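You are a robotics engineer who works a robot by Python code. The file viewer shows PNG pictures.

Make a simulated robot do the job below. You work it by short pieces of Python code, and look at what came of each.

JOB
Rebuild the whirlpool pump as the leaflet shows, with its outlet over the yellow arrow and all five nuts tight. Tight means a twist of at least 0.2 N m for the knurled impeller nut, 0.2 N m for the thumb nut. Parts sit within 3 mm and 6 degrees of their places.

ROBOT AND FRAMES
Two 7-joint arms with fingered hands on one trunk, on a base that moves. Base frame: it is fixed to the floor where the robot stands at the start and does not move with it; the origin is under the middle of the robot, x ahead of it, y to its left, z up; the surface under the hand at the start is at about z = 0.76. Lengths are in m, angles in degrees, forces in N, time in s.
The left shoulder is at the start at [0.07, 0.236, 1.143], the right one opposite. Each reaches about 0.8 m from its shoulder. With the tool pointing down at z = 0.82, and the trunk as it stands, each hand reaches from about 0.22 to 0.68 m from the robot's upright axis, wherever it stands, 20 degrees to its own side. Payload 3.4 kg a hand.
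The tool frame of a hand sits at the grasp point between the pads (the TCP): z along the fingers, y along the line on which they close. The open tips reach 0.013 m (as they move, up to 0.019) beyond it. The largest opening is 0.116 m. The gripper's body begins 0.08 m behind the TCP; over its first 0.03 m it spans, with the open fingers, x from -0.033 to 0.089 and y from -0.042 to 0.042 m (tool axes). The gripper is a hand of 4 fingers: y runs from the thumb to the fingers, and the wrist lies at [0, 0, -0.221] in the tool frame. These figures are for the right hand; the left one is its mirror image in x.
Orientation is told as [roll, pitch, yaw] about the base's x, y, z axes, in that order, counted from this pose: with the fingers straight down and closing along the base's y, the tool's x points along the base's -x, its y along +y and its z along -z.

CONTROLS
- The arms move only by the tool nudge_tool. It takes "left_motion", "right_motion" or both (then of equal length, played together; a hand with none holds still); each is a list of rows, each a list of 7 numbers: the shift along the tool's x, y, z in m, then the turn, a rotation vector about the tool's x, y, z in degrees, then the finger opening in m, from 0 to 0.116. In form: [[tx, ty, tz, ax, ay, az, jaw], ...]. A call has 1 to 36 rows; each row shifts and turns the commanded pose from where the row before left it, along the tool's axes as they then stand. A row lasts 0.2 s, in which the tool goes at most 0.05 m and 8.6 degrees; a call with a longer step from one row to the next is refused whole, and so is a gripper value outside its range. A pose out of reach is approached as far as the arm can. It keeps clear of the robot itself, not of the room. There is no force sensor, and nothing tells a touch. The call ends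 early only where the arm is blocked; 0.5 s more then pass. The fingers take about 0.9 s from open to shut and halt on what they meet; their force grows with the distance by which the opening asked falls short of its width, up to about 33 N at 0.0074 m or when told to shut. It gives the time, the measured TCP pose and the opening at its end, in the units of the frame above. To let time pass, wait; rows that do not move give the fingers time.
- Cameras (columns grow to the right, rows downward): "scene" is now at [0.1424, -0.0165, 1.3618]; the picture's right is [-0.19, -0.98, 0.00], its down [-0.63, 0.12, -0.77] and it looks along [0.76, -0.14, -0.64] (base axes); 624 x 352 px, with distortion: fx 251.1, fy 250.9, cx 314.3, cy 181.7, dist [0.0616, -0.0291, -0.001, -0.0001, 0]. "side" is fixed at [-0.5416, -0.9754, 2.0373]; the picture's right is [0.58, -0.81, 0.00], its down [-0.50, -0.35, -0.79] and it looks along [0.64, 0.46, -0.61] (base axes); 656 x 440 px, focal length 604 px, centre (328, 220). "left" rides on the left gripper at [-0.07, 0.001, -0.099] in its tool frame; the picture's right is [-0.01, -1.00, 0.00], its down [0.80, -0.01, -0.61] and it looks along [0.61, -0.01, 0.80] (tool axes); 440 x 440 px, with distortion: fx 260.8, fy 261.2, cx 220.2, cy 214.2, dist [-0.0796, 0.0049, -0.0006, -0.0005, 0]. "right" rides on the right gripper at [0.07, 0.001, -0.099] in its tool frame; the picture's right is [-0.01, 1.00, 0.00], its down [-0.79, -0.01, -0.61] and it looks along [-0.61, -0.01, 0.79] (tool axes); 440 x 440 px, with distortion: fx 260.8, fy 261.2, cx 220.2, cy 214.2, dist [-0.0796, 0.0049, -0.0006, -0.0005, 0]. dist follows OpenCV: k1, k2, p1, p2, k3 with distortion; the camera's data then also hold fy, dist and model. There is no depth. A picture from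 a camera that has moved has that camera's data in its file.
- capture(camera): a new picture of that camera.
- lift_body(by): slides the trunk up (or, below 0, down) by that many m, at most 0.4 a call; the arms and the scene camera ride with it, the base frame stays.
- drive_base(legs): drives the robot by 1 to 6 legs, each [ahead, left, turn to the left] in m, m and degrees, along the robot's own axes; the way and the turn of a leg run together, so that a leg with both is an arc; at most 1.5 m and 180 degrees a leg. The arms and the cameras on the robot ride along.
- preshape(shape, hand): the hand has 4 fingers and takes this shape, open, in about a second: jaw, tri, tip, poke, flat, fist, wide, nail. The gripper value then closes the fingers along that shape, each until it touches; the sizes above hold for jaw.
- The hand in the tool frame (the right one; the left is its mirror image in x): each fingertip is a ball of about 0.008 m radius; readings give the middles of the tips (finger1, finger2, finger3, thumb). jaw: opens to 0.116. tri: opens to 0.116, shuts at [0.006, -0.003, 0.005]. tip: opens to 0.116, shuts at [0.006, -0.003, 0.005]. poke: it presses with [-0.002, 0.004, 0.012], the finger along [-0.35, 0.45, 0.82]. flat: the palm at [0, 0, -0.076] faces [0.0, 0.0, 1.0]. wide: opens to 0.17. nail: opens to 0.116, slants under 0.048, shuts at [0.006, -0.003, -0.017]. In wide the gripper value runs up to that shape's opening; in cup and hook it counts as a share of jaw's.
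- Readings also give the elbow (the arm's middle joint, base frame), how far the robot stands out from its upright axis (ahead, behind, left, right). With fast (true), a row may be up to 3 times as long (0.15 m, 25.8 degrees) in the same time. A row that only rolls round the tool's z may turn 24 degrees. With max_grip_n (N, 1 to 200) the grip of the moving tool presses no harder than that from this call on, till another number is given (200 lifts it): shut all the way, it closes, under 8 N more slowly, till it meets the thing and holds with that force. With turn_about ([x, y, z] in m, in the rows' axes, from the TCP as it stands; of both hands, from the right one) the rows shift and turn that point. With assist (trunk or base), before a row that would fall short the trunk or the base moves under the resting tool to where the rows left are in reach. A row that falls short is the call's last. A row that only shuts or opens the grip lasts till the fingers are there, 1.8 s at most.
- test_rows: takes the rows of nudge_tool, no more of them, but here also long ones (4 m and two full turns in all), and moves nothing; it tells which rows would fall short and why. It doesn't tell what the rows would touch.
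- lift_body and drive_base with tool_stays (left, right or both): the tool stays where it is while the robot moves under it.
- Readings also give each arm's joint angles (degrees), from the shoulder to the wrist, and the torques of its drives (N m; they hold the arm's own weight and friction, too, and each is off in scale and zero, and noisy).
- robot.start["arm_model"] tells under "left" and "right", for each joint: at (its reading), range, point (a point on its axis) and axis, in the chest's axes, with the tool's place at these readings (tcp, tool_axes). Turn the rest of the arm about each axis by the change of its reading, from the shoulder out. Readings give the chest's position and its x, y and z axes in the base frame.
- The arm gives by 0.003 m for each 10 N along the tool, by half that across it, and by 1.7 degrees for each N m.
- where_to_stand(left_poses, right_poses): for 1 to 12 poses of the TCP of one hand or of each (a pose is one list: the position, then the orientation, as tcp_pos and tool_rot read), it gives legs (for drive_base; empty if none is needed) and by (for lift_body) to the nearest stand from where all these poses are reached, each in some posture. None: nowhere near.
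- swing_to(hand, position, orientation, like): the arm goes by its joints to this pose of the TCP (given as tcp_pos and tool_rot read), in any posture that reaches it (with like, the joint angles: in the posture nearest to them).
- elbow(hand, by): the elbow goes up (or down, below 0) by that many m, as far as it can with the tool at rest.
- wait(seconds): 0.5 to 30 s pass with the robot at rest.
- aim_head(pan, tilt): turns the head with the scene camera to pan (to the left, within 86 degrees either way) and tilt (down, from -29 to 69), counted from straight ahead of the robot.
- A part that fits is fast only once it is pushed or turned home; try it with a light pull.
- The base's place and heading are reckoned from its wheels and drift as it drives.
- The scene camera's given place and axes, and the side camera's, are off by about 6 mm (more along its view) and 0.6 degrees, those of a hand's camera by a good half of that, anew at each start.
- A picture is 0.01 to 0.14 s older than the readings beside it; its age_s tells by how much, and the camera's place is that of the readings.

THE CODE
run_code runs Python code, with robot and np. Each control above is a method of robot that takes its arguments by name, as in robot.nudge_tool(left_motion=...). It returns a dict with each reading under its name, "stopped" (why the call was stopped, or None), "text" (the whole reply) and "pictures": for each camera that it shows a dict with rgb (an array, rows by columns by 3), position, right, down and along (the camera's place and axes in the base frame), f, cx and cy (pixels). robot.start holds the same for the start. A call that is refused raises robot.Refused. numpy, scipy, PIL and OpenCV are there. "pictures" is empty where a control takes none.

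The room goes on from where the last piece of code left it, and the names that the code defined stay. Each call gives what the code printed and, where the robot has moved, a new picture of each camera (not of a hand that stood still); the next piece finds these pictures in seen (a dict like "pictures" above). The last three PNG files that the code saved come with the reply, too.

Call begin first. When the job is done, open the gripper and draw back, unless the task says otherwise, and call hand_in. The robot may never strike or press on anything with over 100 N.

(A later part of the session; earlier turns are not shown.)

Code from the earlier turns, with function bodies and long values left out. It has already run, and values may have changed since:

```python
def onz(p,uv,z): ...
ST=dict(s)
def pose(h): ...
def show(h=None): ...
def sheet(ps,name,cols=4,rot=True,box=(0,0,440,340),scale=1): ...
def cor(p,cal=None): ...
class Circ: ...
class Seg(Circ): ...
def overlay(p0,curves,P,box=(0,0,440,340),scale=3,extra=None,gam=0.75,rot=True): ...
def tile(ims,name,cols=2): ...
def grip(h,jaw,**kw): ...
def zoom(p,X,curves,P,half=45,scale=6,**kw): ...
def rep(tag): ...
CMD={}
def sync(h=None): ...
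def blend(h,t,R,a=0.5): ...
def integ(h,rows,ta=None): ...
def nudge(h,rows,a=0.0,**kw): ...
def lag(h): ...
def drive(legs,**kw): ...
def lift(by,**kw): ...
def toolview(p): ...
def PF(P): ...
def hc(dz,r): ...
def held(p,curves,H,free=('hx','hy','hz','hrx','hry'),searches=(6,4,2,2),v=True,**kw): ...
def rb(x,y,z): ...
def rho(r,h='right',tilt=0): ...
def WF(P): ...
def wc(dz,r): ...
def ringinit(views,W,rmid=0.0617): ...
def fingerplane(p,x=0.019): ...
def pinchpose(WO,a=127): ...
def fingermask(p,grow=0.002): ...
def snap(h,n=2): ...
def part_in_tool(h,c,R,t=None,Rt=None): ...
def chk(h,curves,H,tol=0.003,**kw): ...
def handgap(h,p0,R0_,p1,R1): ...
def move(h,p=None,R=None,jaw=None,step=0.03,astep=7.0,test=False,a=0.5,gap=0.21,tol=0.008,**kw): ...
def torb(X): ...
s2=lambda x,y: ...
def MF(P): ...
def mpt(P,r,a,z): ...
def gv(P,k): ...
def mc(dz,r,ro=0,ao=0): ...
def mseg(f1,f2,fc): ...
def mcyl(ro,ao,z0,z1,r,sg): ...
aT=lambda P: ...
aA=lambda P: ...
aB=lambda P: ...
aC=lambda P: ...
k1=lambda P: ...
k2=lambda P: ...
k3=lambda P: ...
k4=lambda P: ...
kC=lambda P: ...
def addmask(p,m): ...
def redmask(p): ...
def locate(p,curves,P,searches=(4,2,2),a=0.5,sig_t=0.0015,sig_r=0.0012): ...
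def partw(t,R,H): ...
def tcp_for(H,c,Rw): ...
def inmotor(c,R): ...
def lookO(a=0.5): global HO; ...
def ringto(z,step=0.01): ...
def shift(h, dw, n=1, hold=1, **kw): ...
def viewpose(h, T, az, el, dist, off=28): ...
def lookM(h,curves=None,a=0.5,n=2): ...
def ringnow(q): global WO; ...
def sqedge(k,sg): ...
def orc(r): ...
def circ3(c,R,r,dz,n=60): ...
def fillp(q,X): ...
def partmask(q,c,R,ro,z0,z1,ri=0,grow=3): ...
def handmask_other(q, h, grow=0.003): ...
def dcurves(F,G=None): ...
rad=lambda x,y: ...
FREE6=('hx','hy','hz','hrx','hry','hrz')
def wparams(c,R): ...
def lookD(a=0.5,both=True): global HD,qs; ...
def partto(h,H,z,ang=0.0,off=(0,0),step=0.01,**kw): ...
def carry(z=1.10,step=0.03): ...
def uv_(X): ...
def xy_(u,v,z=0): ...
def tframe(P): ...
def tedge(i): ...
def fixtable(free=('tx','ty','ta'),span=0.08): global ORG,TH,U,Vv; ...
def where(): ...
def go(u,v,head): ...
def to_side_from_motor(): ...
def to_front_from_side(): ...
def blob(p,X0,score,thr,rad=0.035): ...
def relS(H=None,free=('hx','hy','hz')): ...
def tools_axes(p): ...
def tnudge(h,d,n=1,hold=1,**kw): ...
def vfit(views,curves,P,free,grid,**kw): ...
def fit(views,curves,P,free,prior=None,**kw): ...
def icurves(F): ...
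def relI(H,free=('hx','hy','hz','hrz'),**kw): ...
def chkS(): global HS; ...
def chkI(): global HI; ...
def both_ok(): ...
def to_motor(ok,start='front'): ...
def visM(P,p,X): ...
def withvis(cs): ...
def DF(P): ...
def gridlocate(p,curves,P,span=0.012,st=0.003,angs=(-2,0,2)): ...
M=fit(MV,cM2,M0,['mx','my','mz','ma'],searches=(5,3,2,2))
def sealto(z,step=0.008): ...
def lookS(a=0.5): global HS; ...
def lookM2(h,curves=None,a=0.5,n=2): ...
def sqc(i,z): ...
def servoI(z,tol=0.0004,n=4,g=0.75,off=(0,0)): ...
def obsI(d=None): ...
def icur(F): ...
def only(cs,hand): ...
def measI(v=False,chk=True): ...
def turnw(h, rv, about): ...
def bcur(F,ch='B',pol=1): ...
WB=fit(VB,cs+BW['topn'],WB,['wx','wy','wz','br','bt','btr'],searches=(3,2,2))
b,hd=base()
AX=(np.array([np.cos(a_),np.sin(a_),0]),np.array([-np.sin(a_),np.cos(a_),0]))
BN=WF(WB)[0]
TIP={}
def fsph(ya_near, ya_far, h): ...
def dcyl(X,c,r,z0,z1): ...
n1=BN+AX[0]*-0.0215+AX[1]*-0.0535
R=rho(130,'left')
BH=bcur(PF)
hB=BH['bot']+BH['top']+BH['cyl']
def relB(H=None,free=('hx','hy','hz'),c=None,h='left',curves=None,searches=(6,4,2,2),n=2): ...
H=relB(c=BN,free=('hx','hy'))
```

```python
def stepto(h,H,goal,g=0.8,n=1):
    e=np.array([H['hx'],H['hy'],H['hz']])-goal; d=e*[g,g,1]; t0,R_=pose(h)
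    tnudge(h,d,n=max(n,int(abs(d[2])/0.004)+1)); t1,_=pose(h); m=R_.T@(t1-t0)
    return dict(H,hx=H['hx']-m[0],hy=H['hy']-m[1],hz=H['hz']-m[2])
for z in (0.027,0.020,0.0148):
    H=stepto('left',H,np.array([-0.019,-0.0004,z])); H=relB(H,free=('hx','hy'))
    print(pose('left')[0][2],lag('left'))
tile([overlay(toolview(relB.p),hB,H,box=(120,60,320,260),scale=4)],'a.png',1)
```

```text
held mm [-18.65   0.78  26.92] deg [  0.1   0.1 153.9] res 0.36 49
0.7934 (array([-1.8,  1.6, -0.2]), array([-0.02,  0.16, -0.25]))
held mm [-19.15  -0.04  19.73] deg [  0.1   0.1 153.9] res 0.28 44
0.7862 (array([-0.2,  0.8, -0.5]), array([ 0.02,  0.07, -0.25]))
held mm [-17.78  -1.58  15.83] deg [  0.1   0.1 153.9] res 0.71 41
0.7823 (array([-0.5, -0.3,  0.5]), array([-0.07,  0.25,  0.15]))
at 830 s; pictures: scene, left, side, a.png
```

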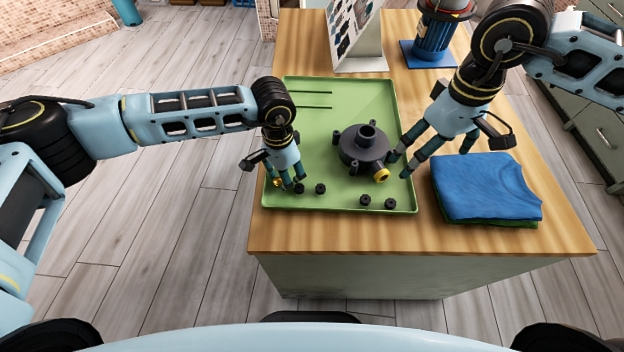

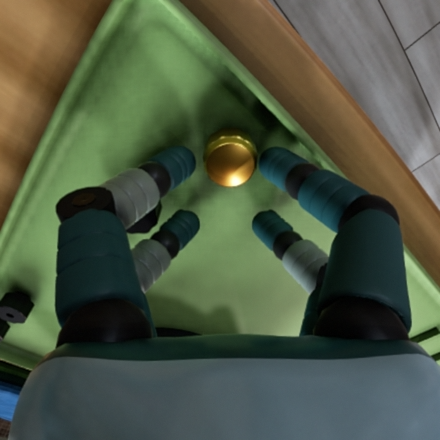

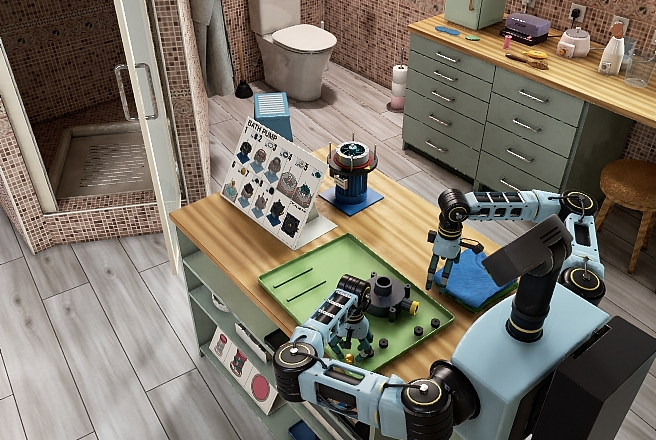

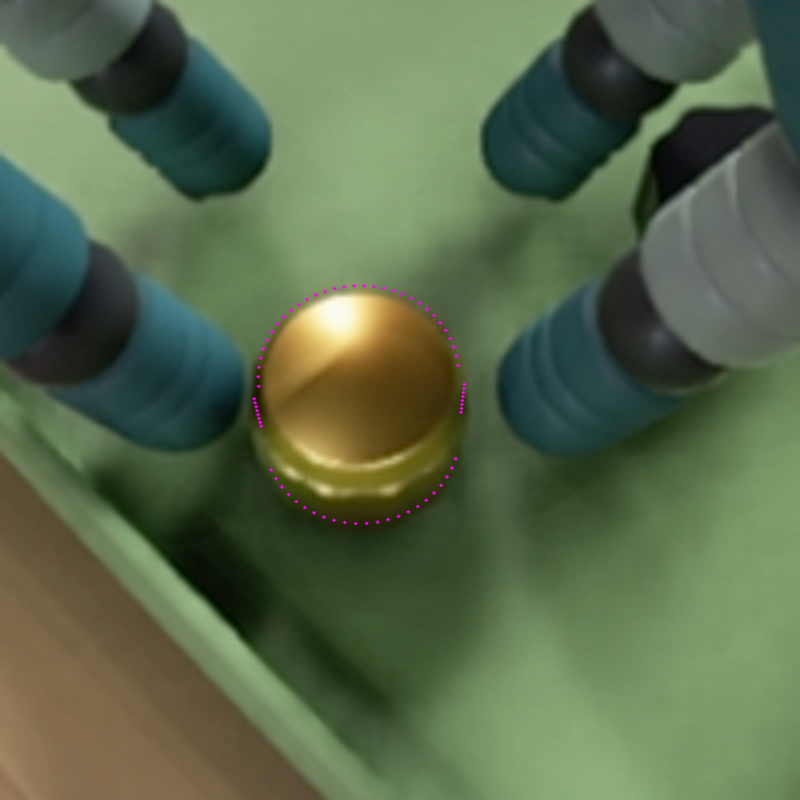

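```python
H=stepto('left',H,np.array([-0.0185,-0.0004,0.0141])); H=relB(H,free=('hx','hy'),searches=(3,2))
print(pose('left')[0][2],lag('left')); a=overlay(toolview(relB.p),hB,H,box=(150,100,310,260),scale=4)
grip('left',0.0,max_grip_n=8)
H=relB(H,free=('hx','hy'),searches=(3,2)); print(np.round(np.array(relB.p['tips'])*1e3,1))
tile([a,overlay(toolview(relB.p),hB,H,box=(150,100,310,260),scale=4)],'a.png',2)
```

```text
held mm [-17.81  -0.83  14.72] deg [  0.1   0.1 153.9] res 0.23 26
0.7812 (array([-1.4, -2.4,  1.1]), array([-0.11,  0.11,  0.35]))
held mm [-17.43  -1.86  14.72] deg [  0.1   0.1 153.9] res 0.49 13
[[-19.5  18.8   4.5]
 [ 18.8   8.    4.7]
 [ 20.  -10.5   5.7]
 [-19.  -21.3   5.1]]
at 832 s; pictures: scene, left, side, a.png
```

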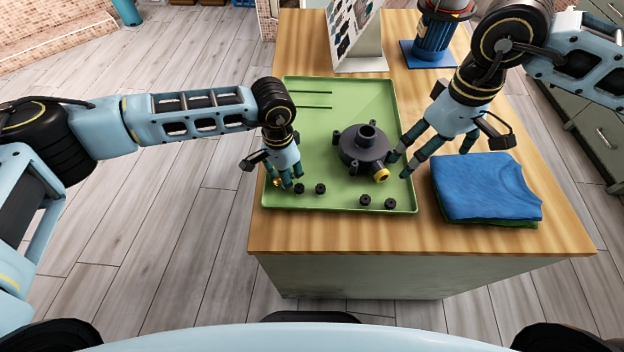

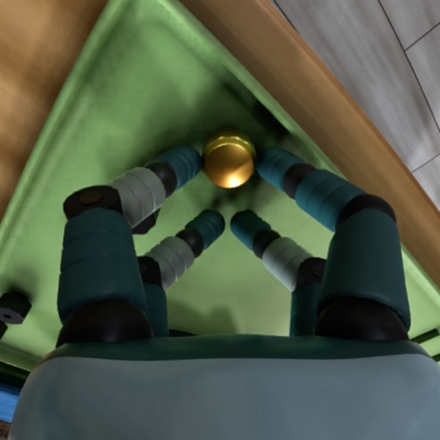

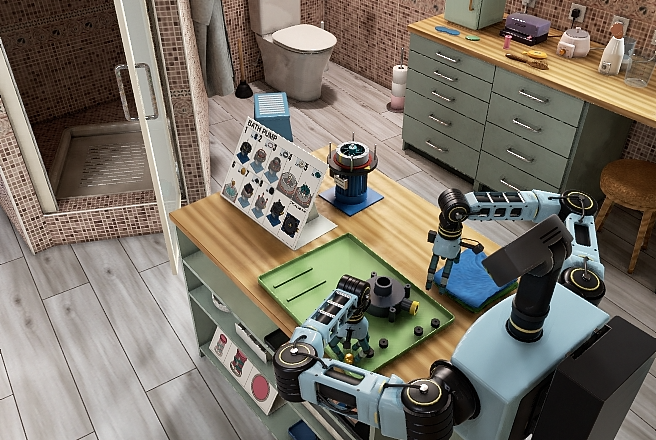

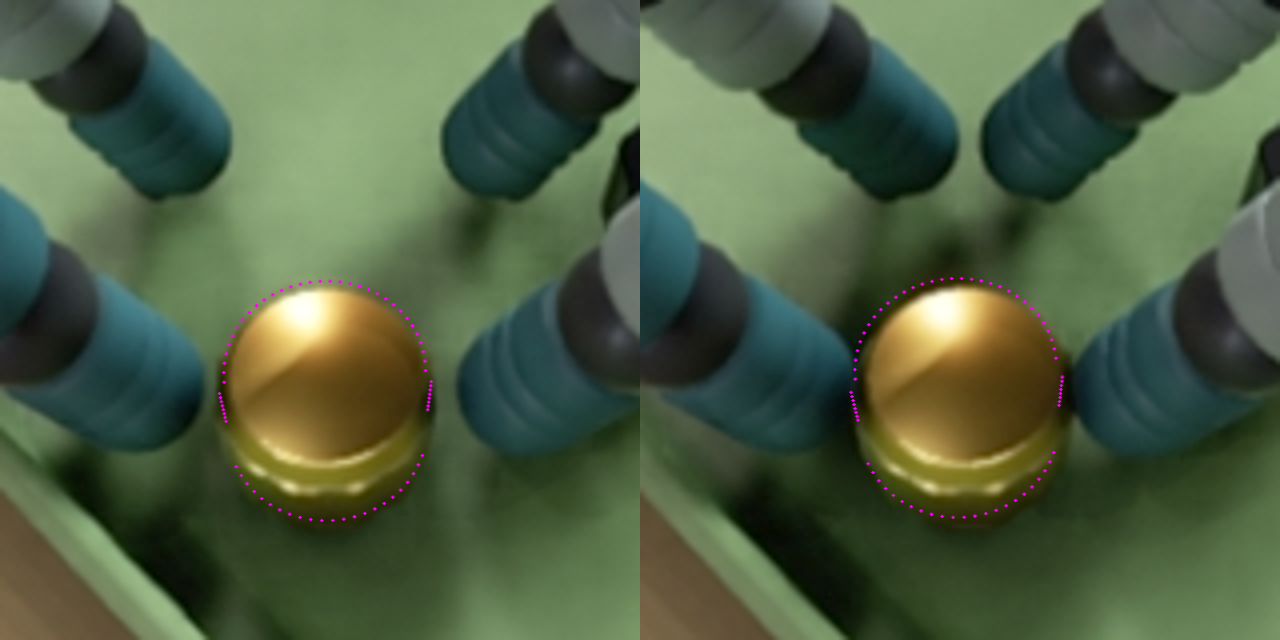

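```python
grip('left',0.0,max_grip_n=16); nudge('left',[[0,0,0,0,0,0,0]]*2)
p0=snap('left',1); print(np.round(np.array(p0['tips'])*1e3,1))
shift('left',[0,0,0.008],n=2)
p1=snap('left',1)
shift('left',[0,0,0.03],n=4)
p2=snap('left',2); print(np.round(np.array(p2['tips'])*1e3,1))
sheet([p0,p1,p2],'a.png',cols=3,box=(170,100,290,220),scale=4)
```

```text
[[-19.   17.8   3.3]
 [ 18.9   3.9   4.1]
 [ 19.4  -6.    4. ]
 [-18.4 -18.4   3.6]]
[[-19.   17.8   3.3]
 [ 18.9   3.9   4.1]
 [ 19.4  -6.    4. ]
 [-18.4 -18.4   3.6]]
at 835 s; pictures: scene, left, side, a.png
```

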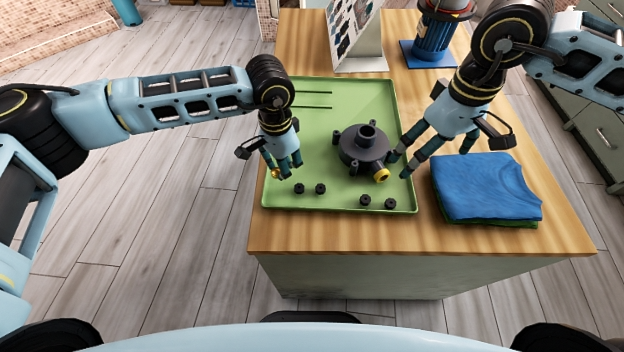

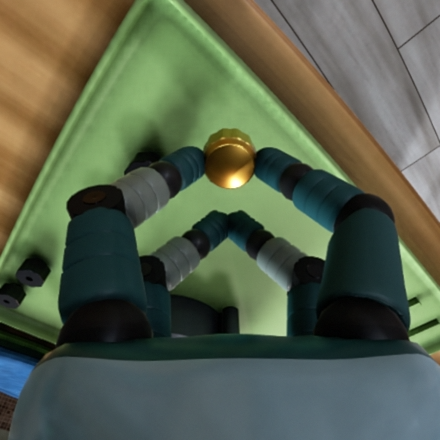

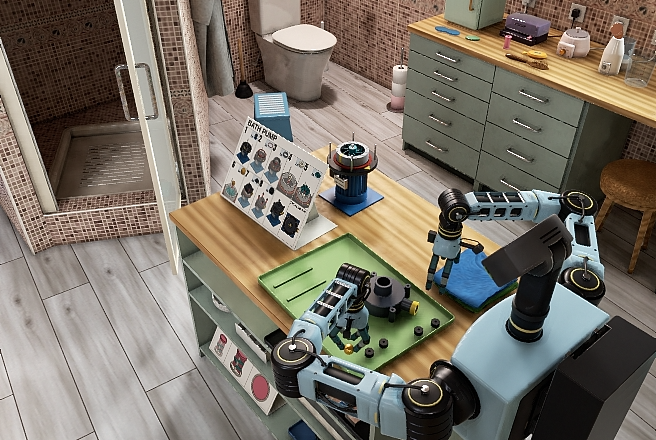

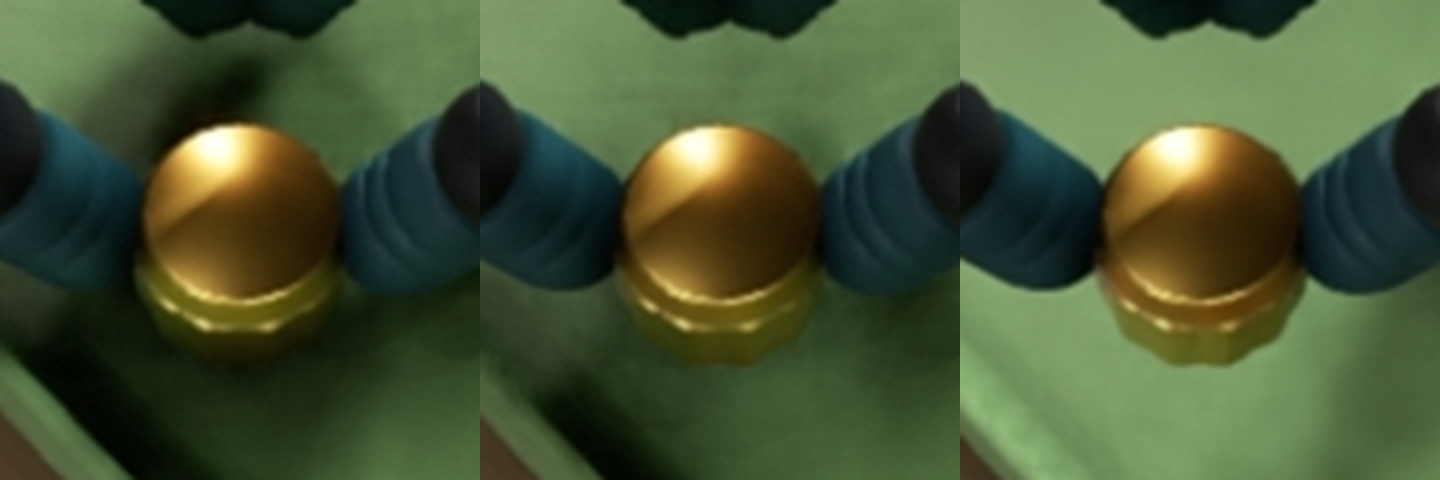

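```python
move('left',rb(0.44,0.10,0.93),rho(165,'left'),step=0.015,astep=4)
t,R=pose('left'); T=t+R@[-0.018,0,0.008]
p,R=viewpose('right',T,hd+80,5,0.27); print(torb(p),move('right',p,R,test=True))
```

```text
[ 0.4025 -0.0352  0.945 ] every row is in reach gap 0.135
at 838 s; pictures: scene, left, side
```

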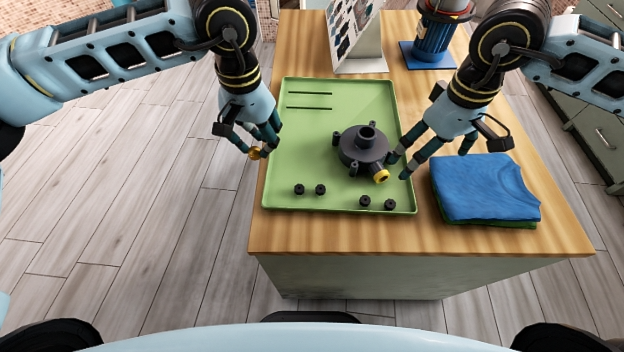

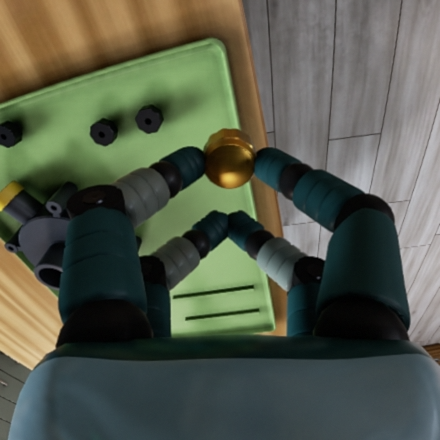

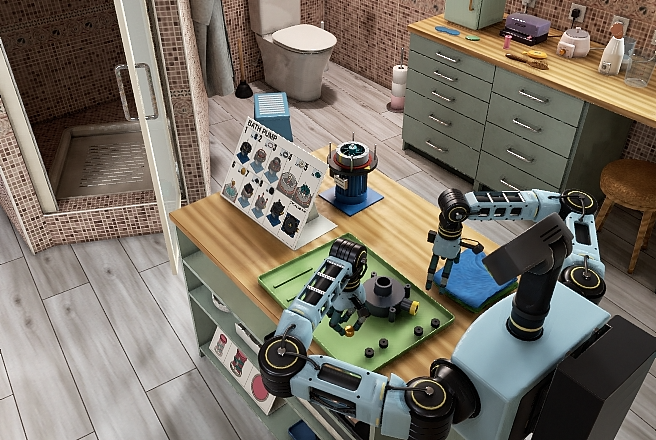

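```python
move('right',CMD['right'][0]+[0,0,0.03]); move('right',p,R,gap=0.13)
so=snap('right',3); sl=snap('left',3)
tile([zoom(so,T,[],M,half=35,scale=10),zoom(sl,T,[],M,half=50,scale=7)],'a.png',2)
```

```text
at 842 s; pictures: scene, right, side, a.png
```

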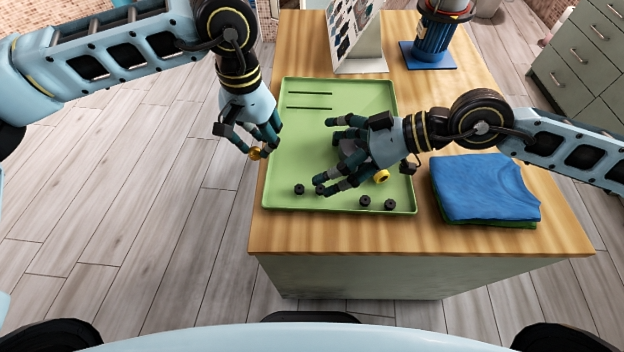

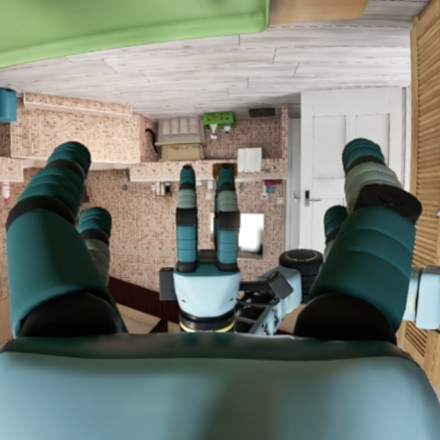

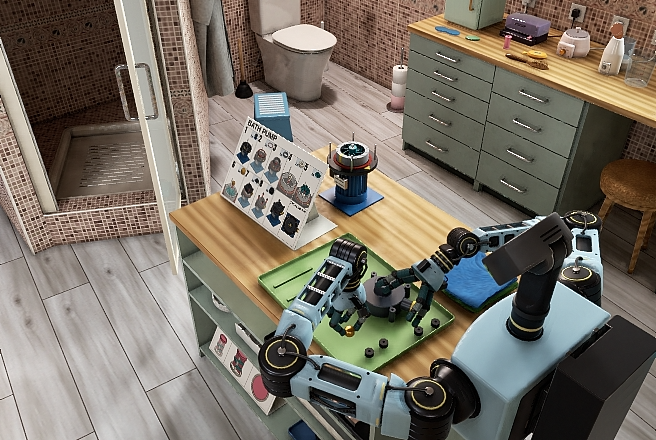

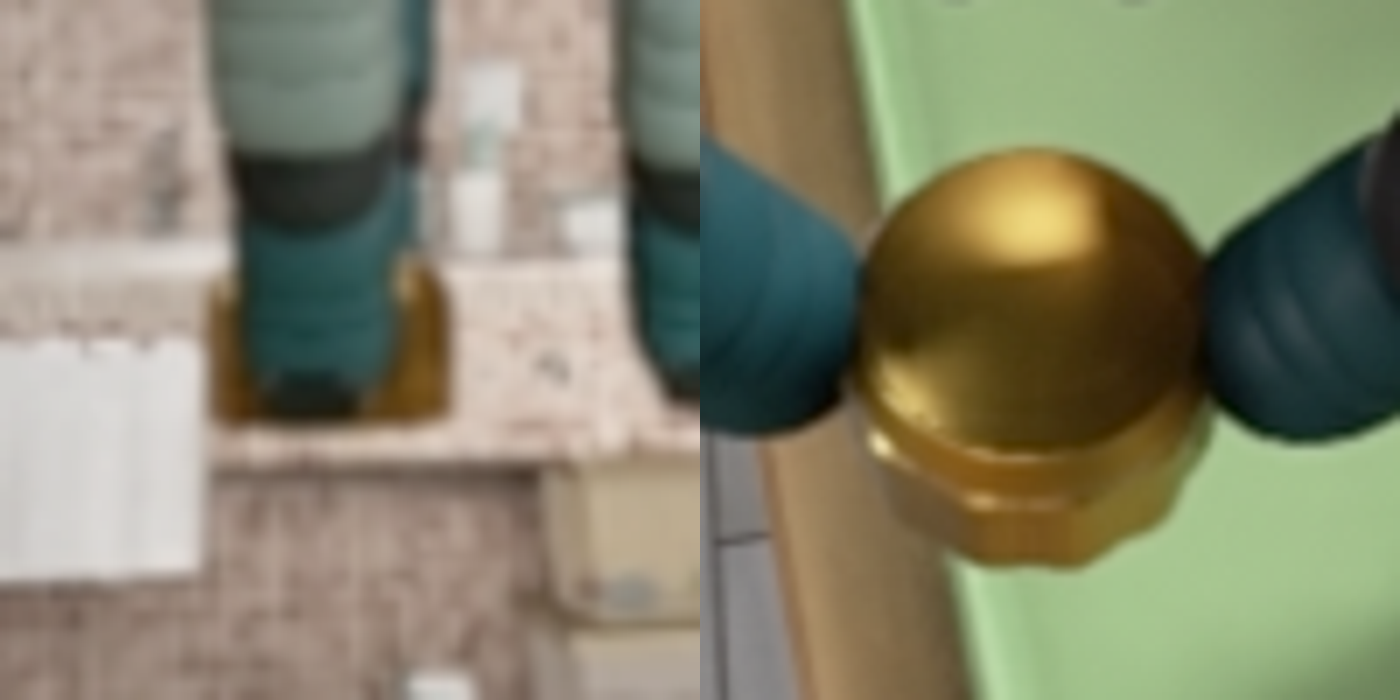

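```python
sl['mask']=fingermask(sl,grow=-0.001)
HB=dict(H,hz=0.0144,hx=-0.0185,hy=-0.0003,hrx=0.0,hry=0.0,hrz=0.0,br=0.0122,btr=0.0112,bt=0.0158)
HB=held(sl,hB,HB,('hx','hy','btr'),searches=(3,2,2)); print(HB)
a=overlay(toolview(sl),hB+BH['topn'],HB,box=(185,115,275,205),scale=8)
refB=sl
# park left, right over the cover
move('right',rb(0.42,-0.17,0.96),rho(25),gap=0.13)
move('left',rb(0.38,0.22,0.94),rho(160,'left'),step=0.015,astep=4)
CV=xy_(0.641,-0.22,0.81)+rb(0.012,-0.005,0)-rb(0,0,0)
VC=[]
for r_ in (25,115):
    R=rho(r_); print(move('right',CV*[1,1,0]+[0,0,0.895],R,test=True)); move('right',CV*[1,1,0]+[0,0,0.895],R); VC.append(snap('right',3))
tile([a]+[overlay(v,[],M,box=(80,0,360,280),scale=2.57) for v in VC],'a.png',3)
```

```text
held mm [-18.92  -1.16  14.4 ] deg [0. 0. 0.] res 0.26 51
{'hx': np.float64(-0.018922023358105913), 'hy': np.float64(-0.0011638261895995994), 'hz': 0.0144, 'hrx': 0.0, 'hry': 0.0, 'hrz': 0.0, 'br': 0.0122, 'bh': 0.012, 'bt': 0.0158, 'btr': np.float64(0.011350295624183304)}
every row is in reach gap 0.385
every row is in reach gap 0.390
at 852 s; pictures: scene, right, left, side
```

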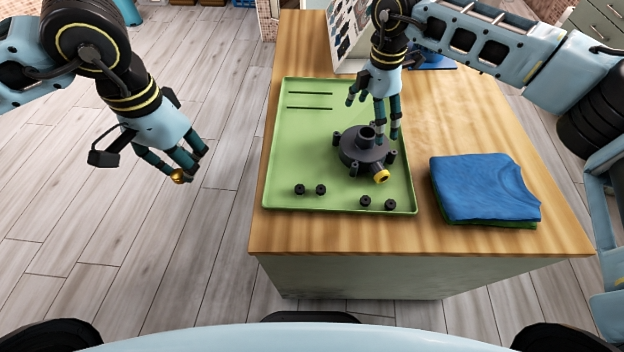

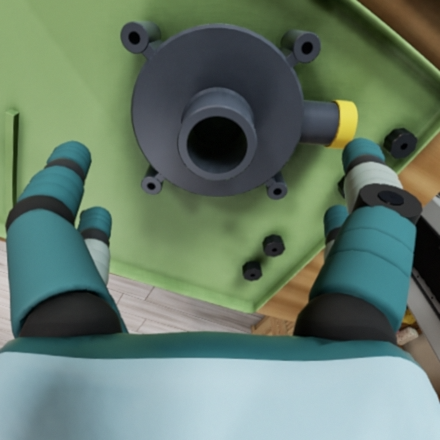

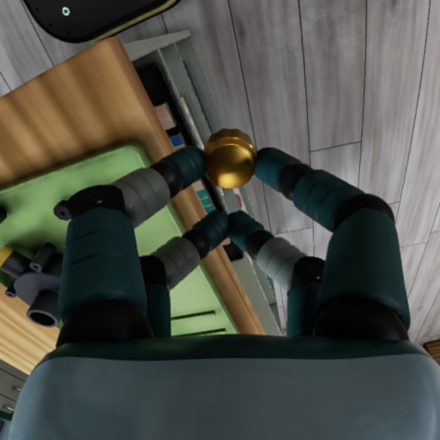

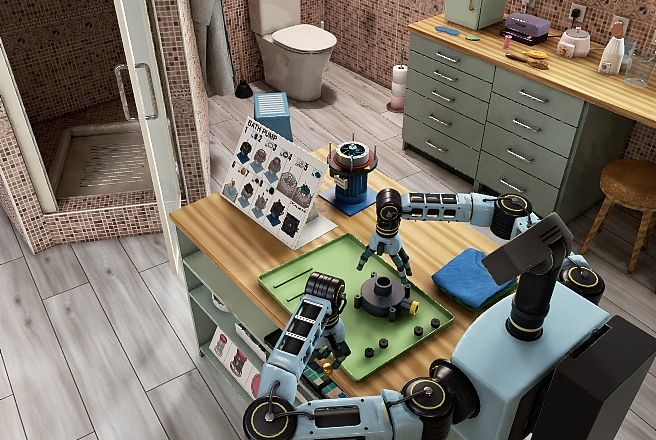

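```python
p,R=viewpose('right',CV*[1,1,0]+[0,0,0.79],hd+60,28,0.30); print(torb(p),move('right',p,R,test=True))
move('right',p+[0,0,0.03],R); move('right',p,R); VC.append(snap('right',3))
def ccur(F):
    def cc(z,r,i=None):
        def fn(P,p):
            c,R=F(P); o=c+R[:,2]*gv(P,z)
            if i is not None: a=np.radians(45+90*i); o=o+R@[np.cos(a),np.sin(a),0]*P['cR']
            return o,gv(P,r),R
        return fn
    def cyl(i,sg,z0=0.004,z1=0.038):
        def fn(P,p):
            c,R=F(P); a=np.radians(45+90*i); o=c+R@[np.cos(a),np.sin(a),0]*P['cR']; A=o+R[:,2]*z0;B=o+R[:,2]*z1; n=np.cross(R[:,2],A-p['position']); n*=sg/np.linalg.norm(n); return A+n*P['cbr'],B+n*P['cbr'],n
        return fn
    return dict(inl=[Circ(cc('ciz','cri'),'lum',1,None,3,n=60)],ino=[Circ(cc('ciz','cro'),'lum',0,None,3,n=60)],top=[Circ(cc('ctz','ctr'),'rgb',0,'far',4,n=120)],
        bot=[Circ(cc(0,'ctr'),'rgb',0,'near',4,n=120)],holes=[Circ(cc('chz','chr',i),'lum',1,None,3,n=16) for i in range(4)],
        btop=[Circ(cc('chz','cbr',i),'rgb',0,'far',4,n=24) for i in range(4)],bbot=[Circ(cc('cb0','cbr',i),'rgb',0,'near',4,n=24) for i in range(4)],
        bcyl=[Seg(cyl(i,s),'rgb',0,thr=4,n=10) for i in range(4) for s in(1,-1)])
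CW=ccur(WF); CHd=ccur(PF)
CP=dict(cri=0.0187,cro=0.0243,ciz=0.080,ctz=0.041,ctr=0.064,chz=0.043,chr=0.0034,cR=0.0771,cbr=0.009,cb0=0.0)
q=cor(VC[1]); c0=onz(q,np.array([217,144.]),0.846); o0=onz(q,np.array([345,123.]),0.80)
WC=dict(CP,wx=c0[0],wy=c0[1],wz=0.766,wrx=0.,wry=0.,wrz=np.arctan2(*(o0-c0)[1::-1]))
WC=fit(VC[:2],CW['inl']+CW['top'],WC,['wx','wy'],searches=(8,5,3))
WC=vfit(VC[:2],CW['inl']+CW['holes'],WC,['wx','wy','wrz'],[dict(wrz=WC['wrz']+np.radians(a)) for a in(-6,-3,0,3,6)],searches=(4,3,2))
WC=fit(VC[:2],CW['inl']+CW['holes']+CW['top']+CW['btop'],WC,['wx','wy','wrz','cri','ciz','ctz','ctr','chz','chr','cR','cbr'],searches=(3,2,2))
allc=sum(CW.values(),[])
tile([overlay(VC[1],allc,WC,box=(100,0,380,220),scale=3.5),zoom(VC[2],WF(WC)[0]+[0,0,0.03],allc,WC,half=90,scale=4.28)],'a.png',2)
print(np.degrees(WC['wrz'])-hd)
```

```text
[ 0.4801 -0.2622  0.8825] every row is in reach gap 0.399
n 288 med 0.379 per view [0.45, 0.31]
{'wx': 0.5453, 'wy': -0.3982}
inliers 196 of 248 {'wx': 0.5453, 'wy': -0.3981, 'wrz': -1.4226}
n 501 med 0.184 per view [0.2, 0.15]
{'wx': 0.5455, 'wy': -0.3983, 'wrz': -1.4222, 'cri': 0.0187, 'ciz': 0.0809, 'ctz': 0.0418, 'ctr': 0.0636, 'chz': 0.044, 'chr': 0.0035, 'cR': 0.0766, 'cbr': 0.0086}
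-158.08569075839432
at 856 s; pictures: scene, right, side, a.png
```

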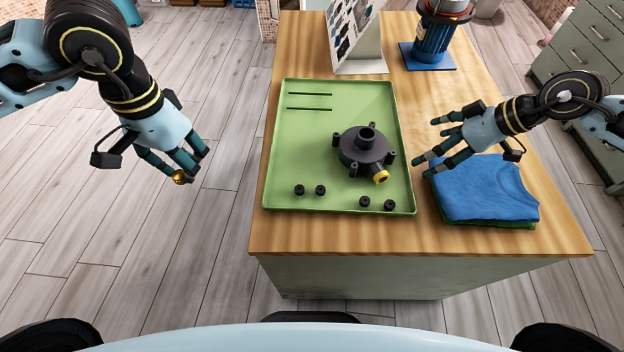

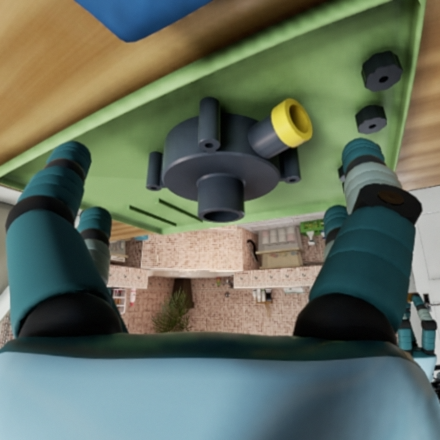

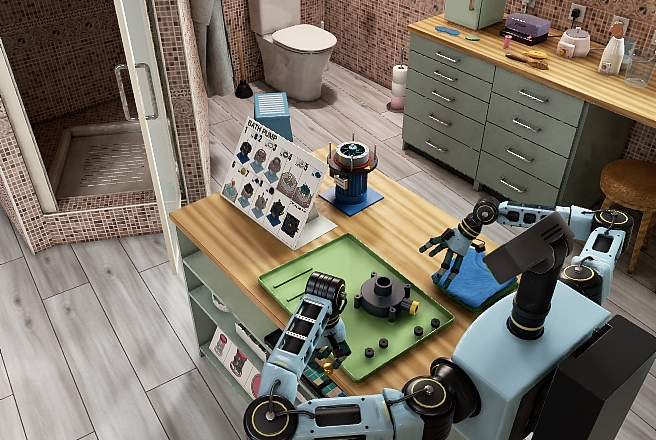

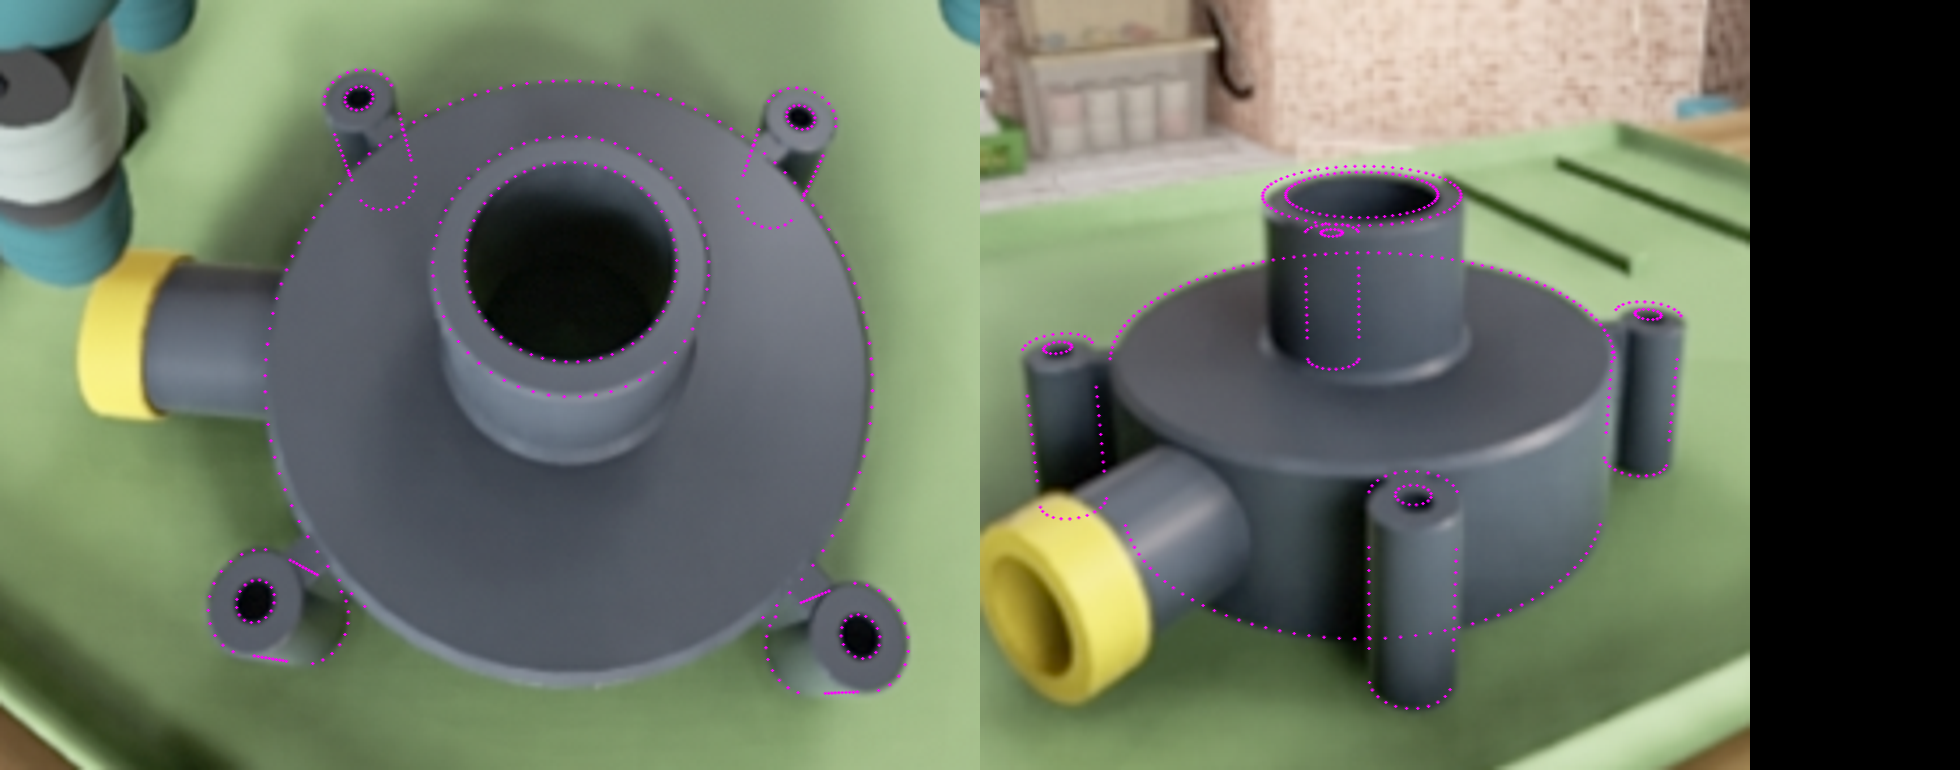

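```python
CP.update(cR=0.0772,cbr=0.0088,chr=0.0035)
WC=fit(VC[:2],CW['inl']+CW['holes']+CW['top']+CW['btop'],dict(WC,**CP),['wx','wy','wz','wrz'],searches=(3,2,2))
c,Rc=WF(WC); rr=np.degrees(WC['wrz'])-hd+360; print(rr)
move('right',CMD['right'][0]+[0,0,0.04])
move('right',c+[0,0,0.16],rho(100))
print(move('right',c+[0,0,0.066],rho(rr),test=True))
move('right',c+[0,0,0.125],rho(rr))
grip('right',0.06)
hC=CHd['inl']+CHd['holes']+CHd['top']+CHd['btop']
def relC(H=None,free=('hx','hy','hz','hrz'),searches=(5,3,2,2),n=2):
    p=snap('right',n); H=held(p,hC,H,free,searches=searches); relC.p=p; return H
HC=relC(dict(CP,**part_in_tool('right',c,Rc)))
tile([overlay(toolview(relC.p),hC,HC,box=(20,0,420,340),scale=2.5)],'a.png',1)
```

```text
n 496 med 0.308 per view [0.33, 0.29]
{'wx': 0.5453, 'wy': -0.3982, 'wz': 0.7661, 'wrz': -1.4229}
201.87563782747998
every row is in reach gap 0.395
held mm [  0.16  -0.71 126.11] deg [ 0.2   0.1  -0.04] res 0.21 214
at 866 s; pictures: scene, right, side, a.png
```

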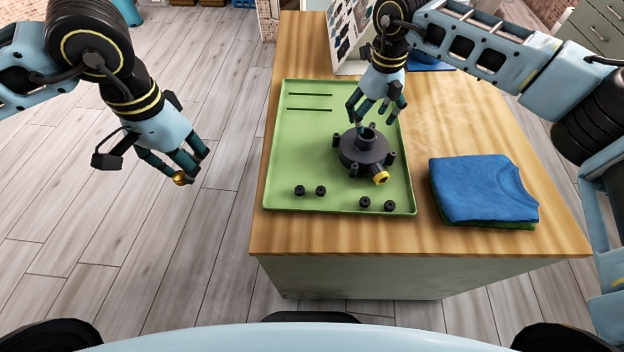

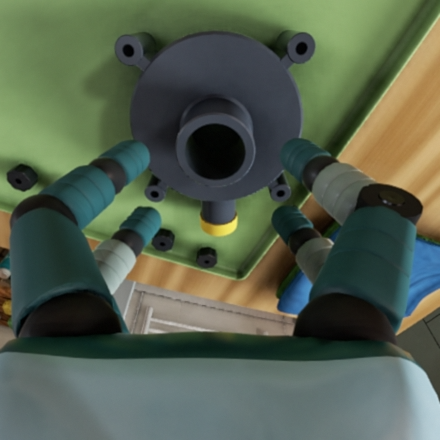

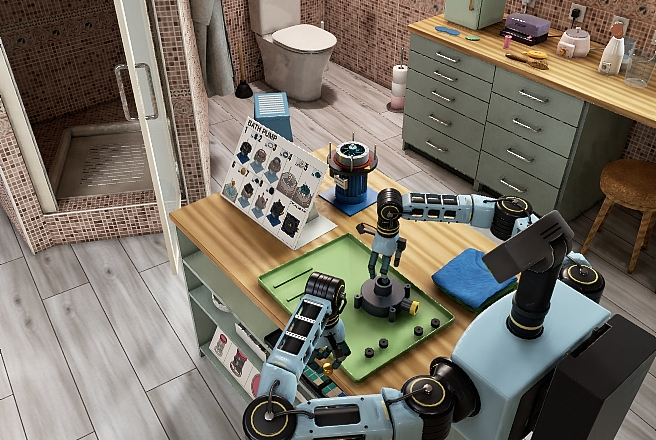

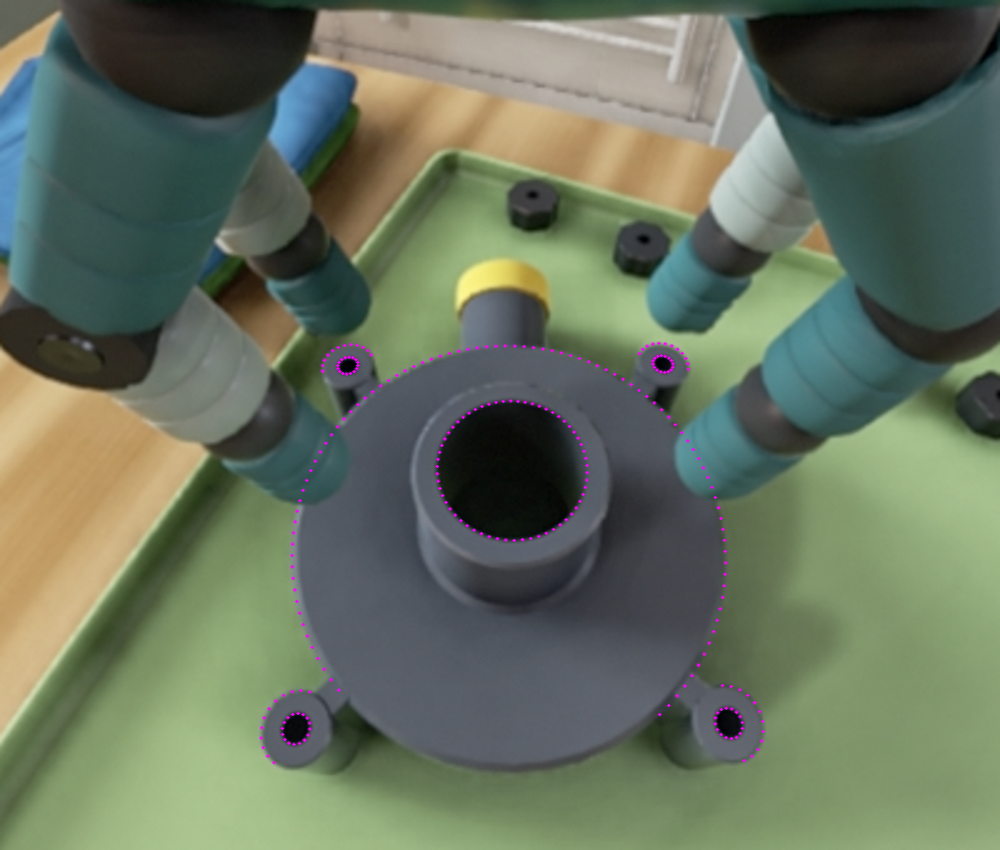

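```python
for z in (0.095,0.072,0.066):
    HC=stepto('right',HC,np.array([0,0,z])); HC=relC(HC)
grip('right',0.0,max_grip_n=10); grip('right',0.0,max_grip_n=24); nudge('right',[[0,0,0,0,0,0,0]]*2)
HC=relC(HC,FREE6); print(np.round(np.array(relC.p['tips'])*1e3,1),lag('right'))
shift('right',[0,0,0.008],n=2); HC=relC(HC,FREE6)
tile([overlay(toolview(relC.p),hC,HC,box=(20,0,420,340),scale=2.5)],'a.png',1)
```

```text
held mm [-0.24  2.78 93.77] deg [ 0.2   0.1  -0.01] res 0.27 171
held mm [-0.45 -0.67 73.27] deg [0.2  0.1  0.04] res 0.32 158
held mm [ 0.01  0.49 66.02] deg [0.2  0.1  0.01] res 0.31 155
held mm [-0.09  0.29 64.96] deg [ 0.01 -0.01 -0.09] res 0.22 130
[[ 19.7  23.5   3.7]
 [-18.5  22.4   3.9]
 [-18.8 -23.4   3.2]
 [ 19.4 -22.5   5.1]] (array([-1.2, -1.4, -0.1]), array([-0.07,  0.14,  0.01]))
held mm [ 0.27  0.16 64.85] deg [-0.28  0.24 -0.34] res 0.24 131
at 875 s; pictures: scene, right, side, a.png
```

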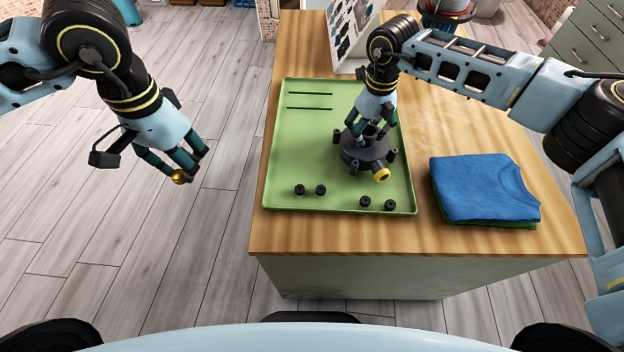

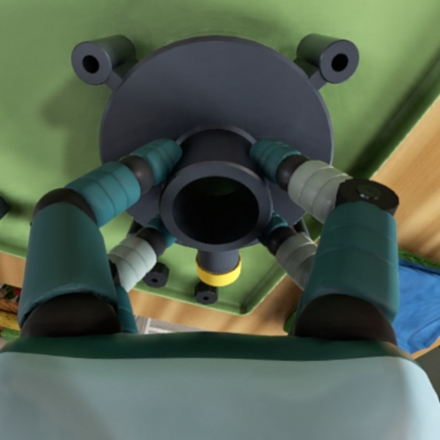

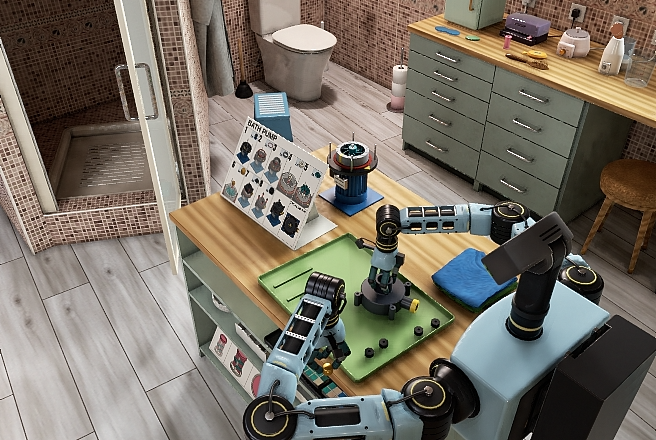

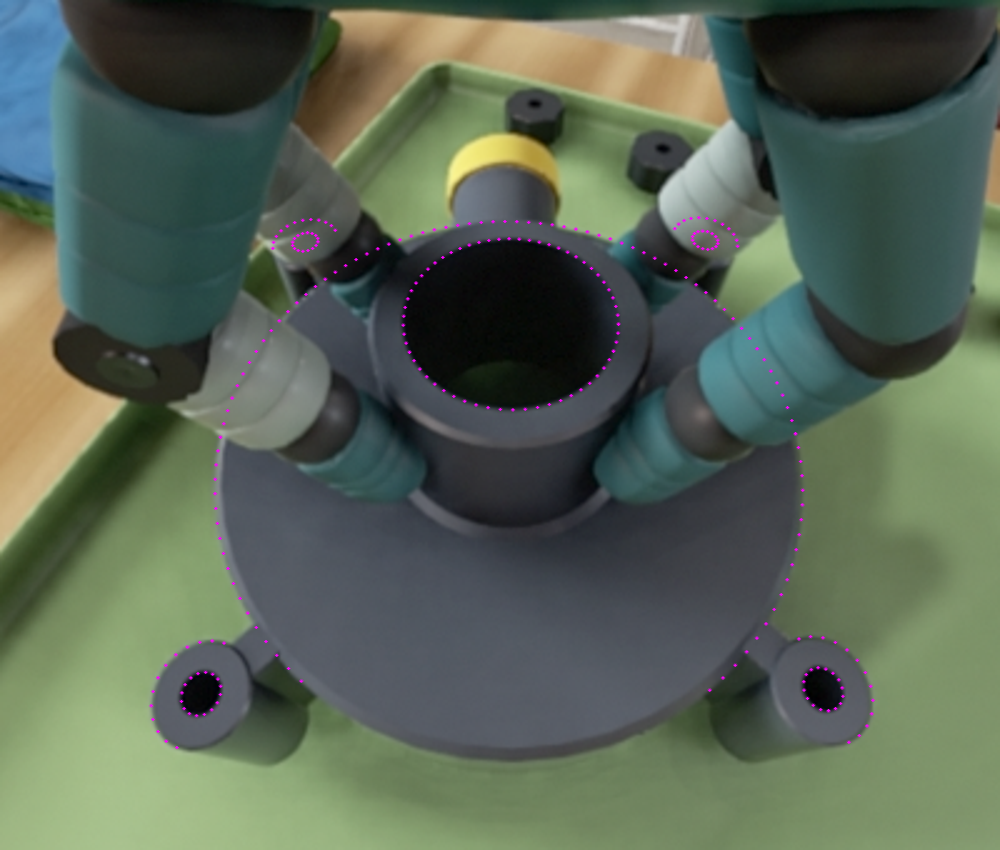

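```python
shift('right',[0,0,0.07],n=7)
move('right',rb(0.41,-0.19,0.945),rho(40),step=0.015,astep=5)
move('left',rb(0.39,0.18,0.93),rho(160,'left'),step=0.015,astep=4)
def chkB():
    p=snap('left',1); a=p['rgb'][135:185,210:250].astype(float); 
    m=((a[...,0]-a[...,2])>30).mean(); T_=np.array(p['tips']); w=T_[0,1]-T_[3,1]
    print('brass share %.2f width %.1f'%(m,w*1e3)); chkB.p=p; assert m>0.6 and 0.033<w<0.040,'brass nut moved'
def chkC():
    global HC
    H=relC(HC,FREE6,n=1); assert abs(H['hz']-HC['hz'])<0.002 and len(np.concatenate(fit.r))>60,'cover moved'; HC=H
def ok(): chkB(); chkC()
ok(); lift(0.18); ok(); go(0.52,-0.815,90); ok()
sheet([refB,chkB.p],'a.png',cols=2,box=(170,100,290,220),scale=4)
```

```text
brass share 0.95 width 34.6
held mm [-0.13  0.35 64.98] deg [ 0.03  0.01 -0.2 ] res 0.26 124
brass share 0.94 width 34.6
held mm [-0.17  0.34 65.05] deg [ 0.19 -0.02 -0.32] res 0.26 125
brass share 0.92 width 34.6
held mm [-0.25  0.38 64.95] deg [ 0.26 -0.11 -0.3 ] res 0.27 122
at 890 s; pictures: scene, right, left, side, a.png
```

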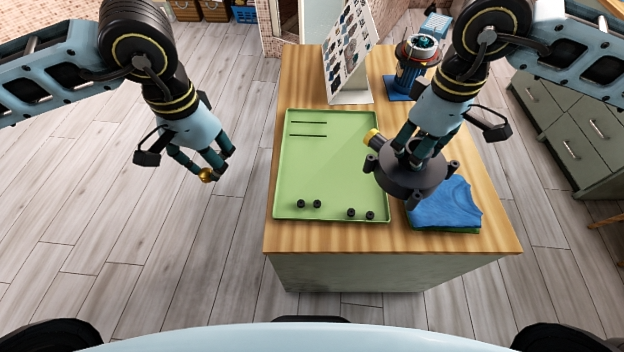

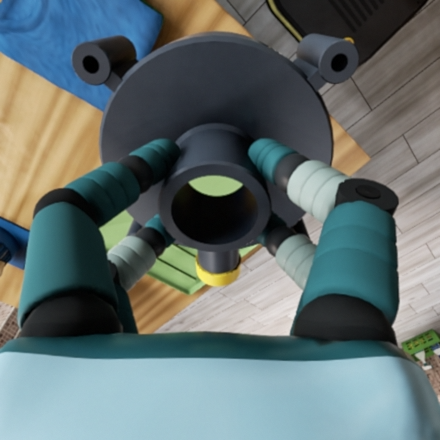

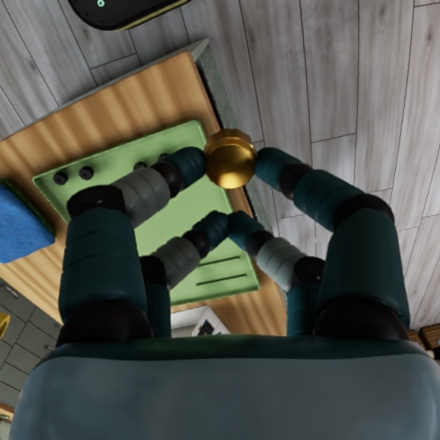

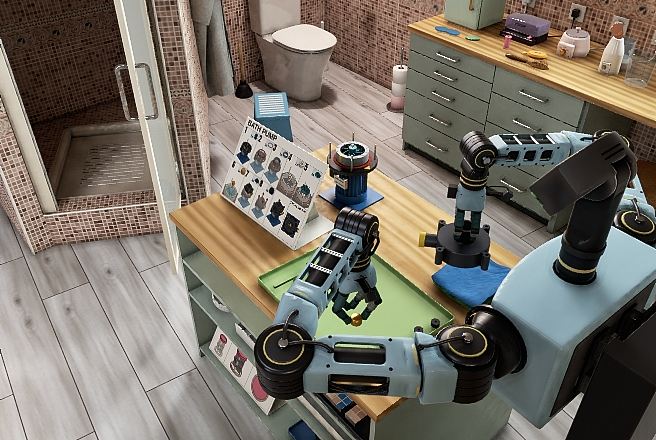

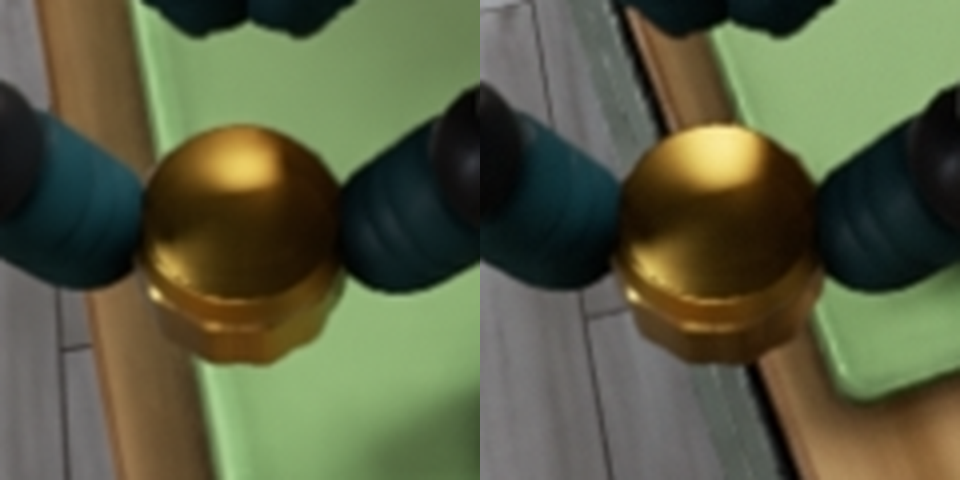

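```python
to_motor(ok,start='side')
show(); print(torb(mpt(M,0,0,0)))
```

```text
table fix: shift [-0.027 -0.006] turn 0.3 score 25.1 n 129
at u,v,head 1.095 -0.814 91.0 t 894.2
brass share 0.94 width 34.6
held mm [-0.03  0.39 64.93] deg [ 0.47  0.24 -0.02] res 0.27 121
table fix: shift [ 0.01  -0.019] turn 1.8 score 20.0 n 112
at u,v,head 1.465 0.23 179.1 t 905.6
brass share 0.99 width 34.6
held mm [-0.34  0.18 64.94] deg [ 0.26 -0.08  0.03] res 0.25 129
table fix: shift [0.005 0.   ] turn 0.1 score 24.3 n 129
at u,v,head 1.382 0.249 179.8 t 907.7
left [0.9574, -0.2075, 1.1092] [0.1, 0.0, -31.3] open 0.0154 jaw q [88.5, 56.4, -79.7, 123.7, -85.7, 97.9, 137.9]
right [1.0118, 0.1591, 1.1273] [0.0, 0.2, -151.5] open 0.0327 jaw q [97.9, 55.3, -87.3, 118.2, -81.8, 96.2, 113.1]
base [1.3764, -0.1077, 168.2] chest z 1.2875 t 907.7
[ 0.4733 -0.0001  0.9215]
at 908 s; pictures: scene, right, left, side
```

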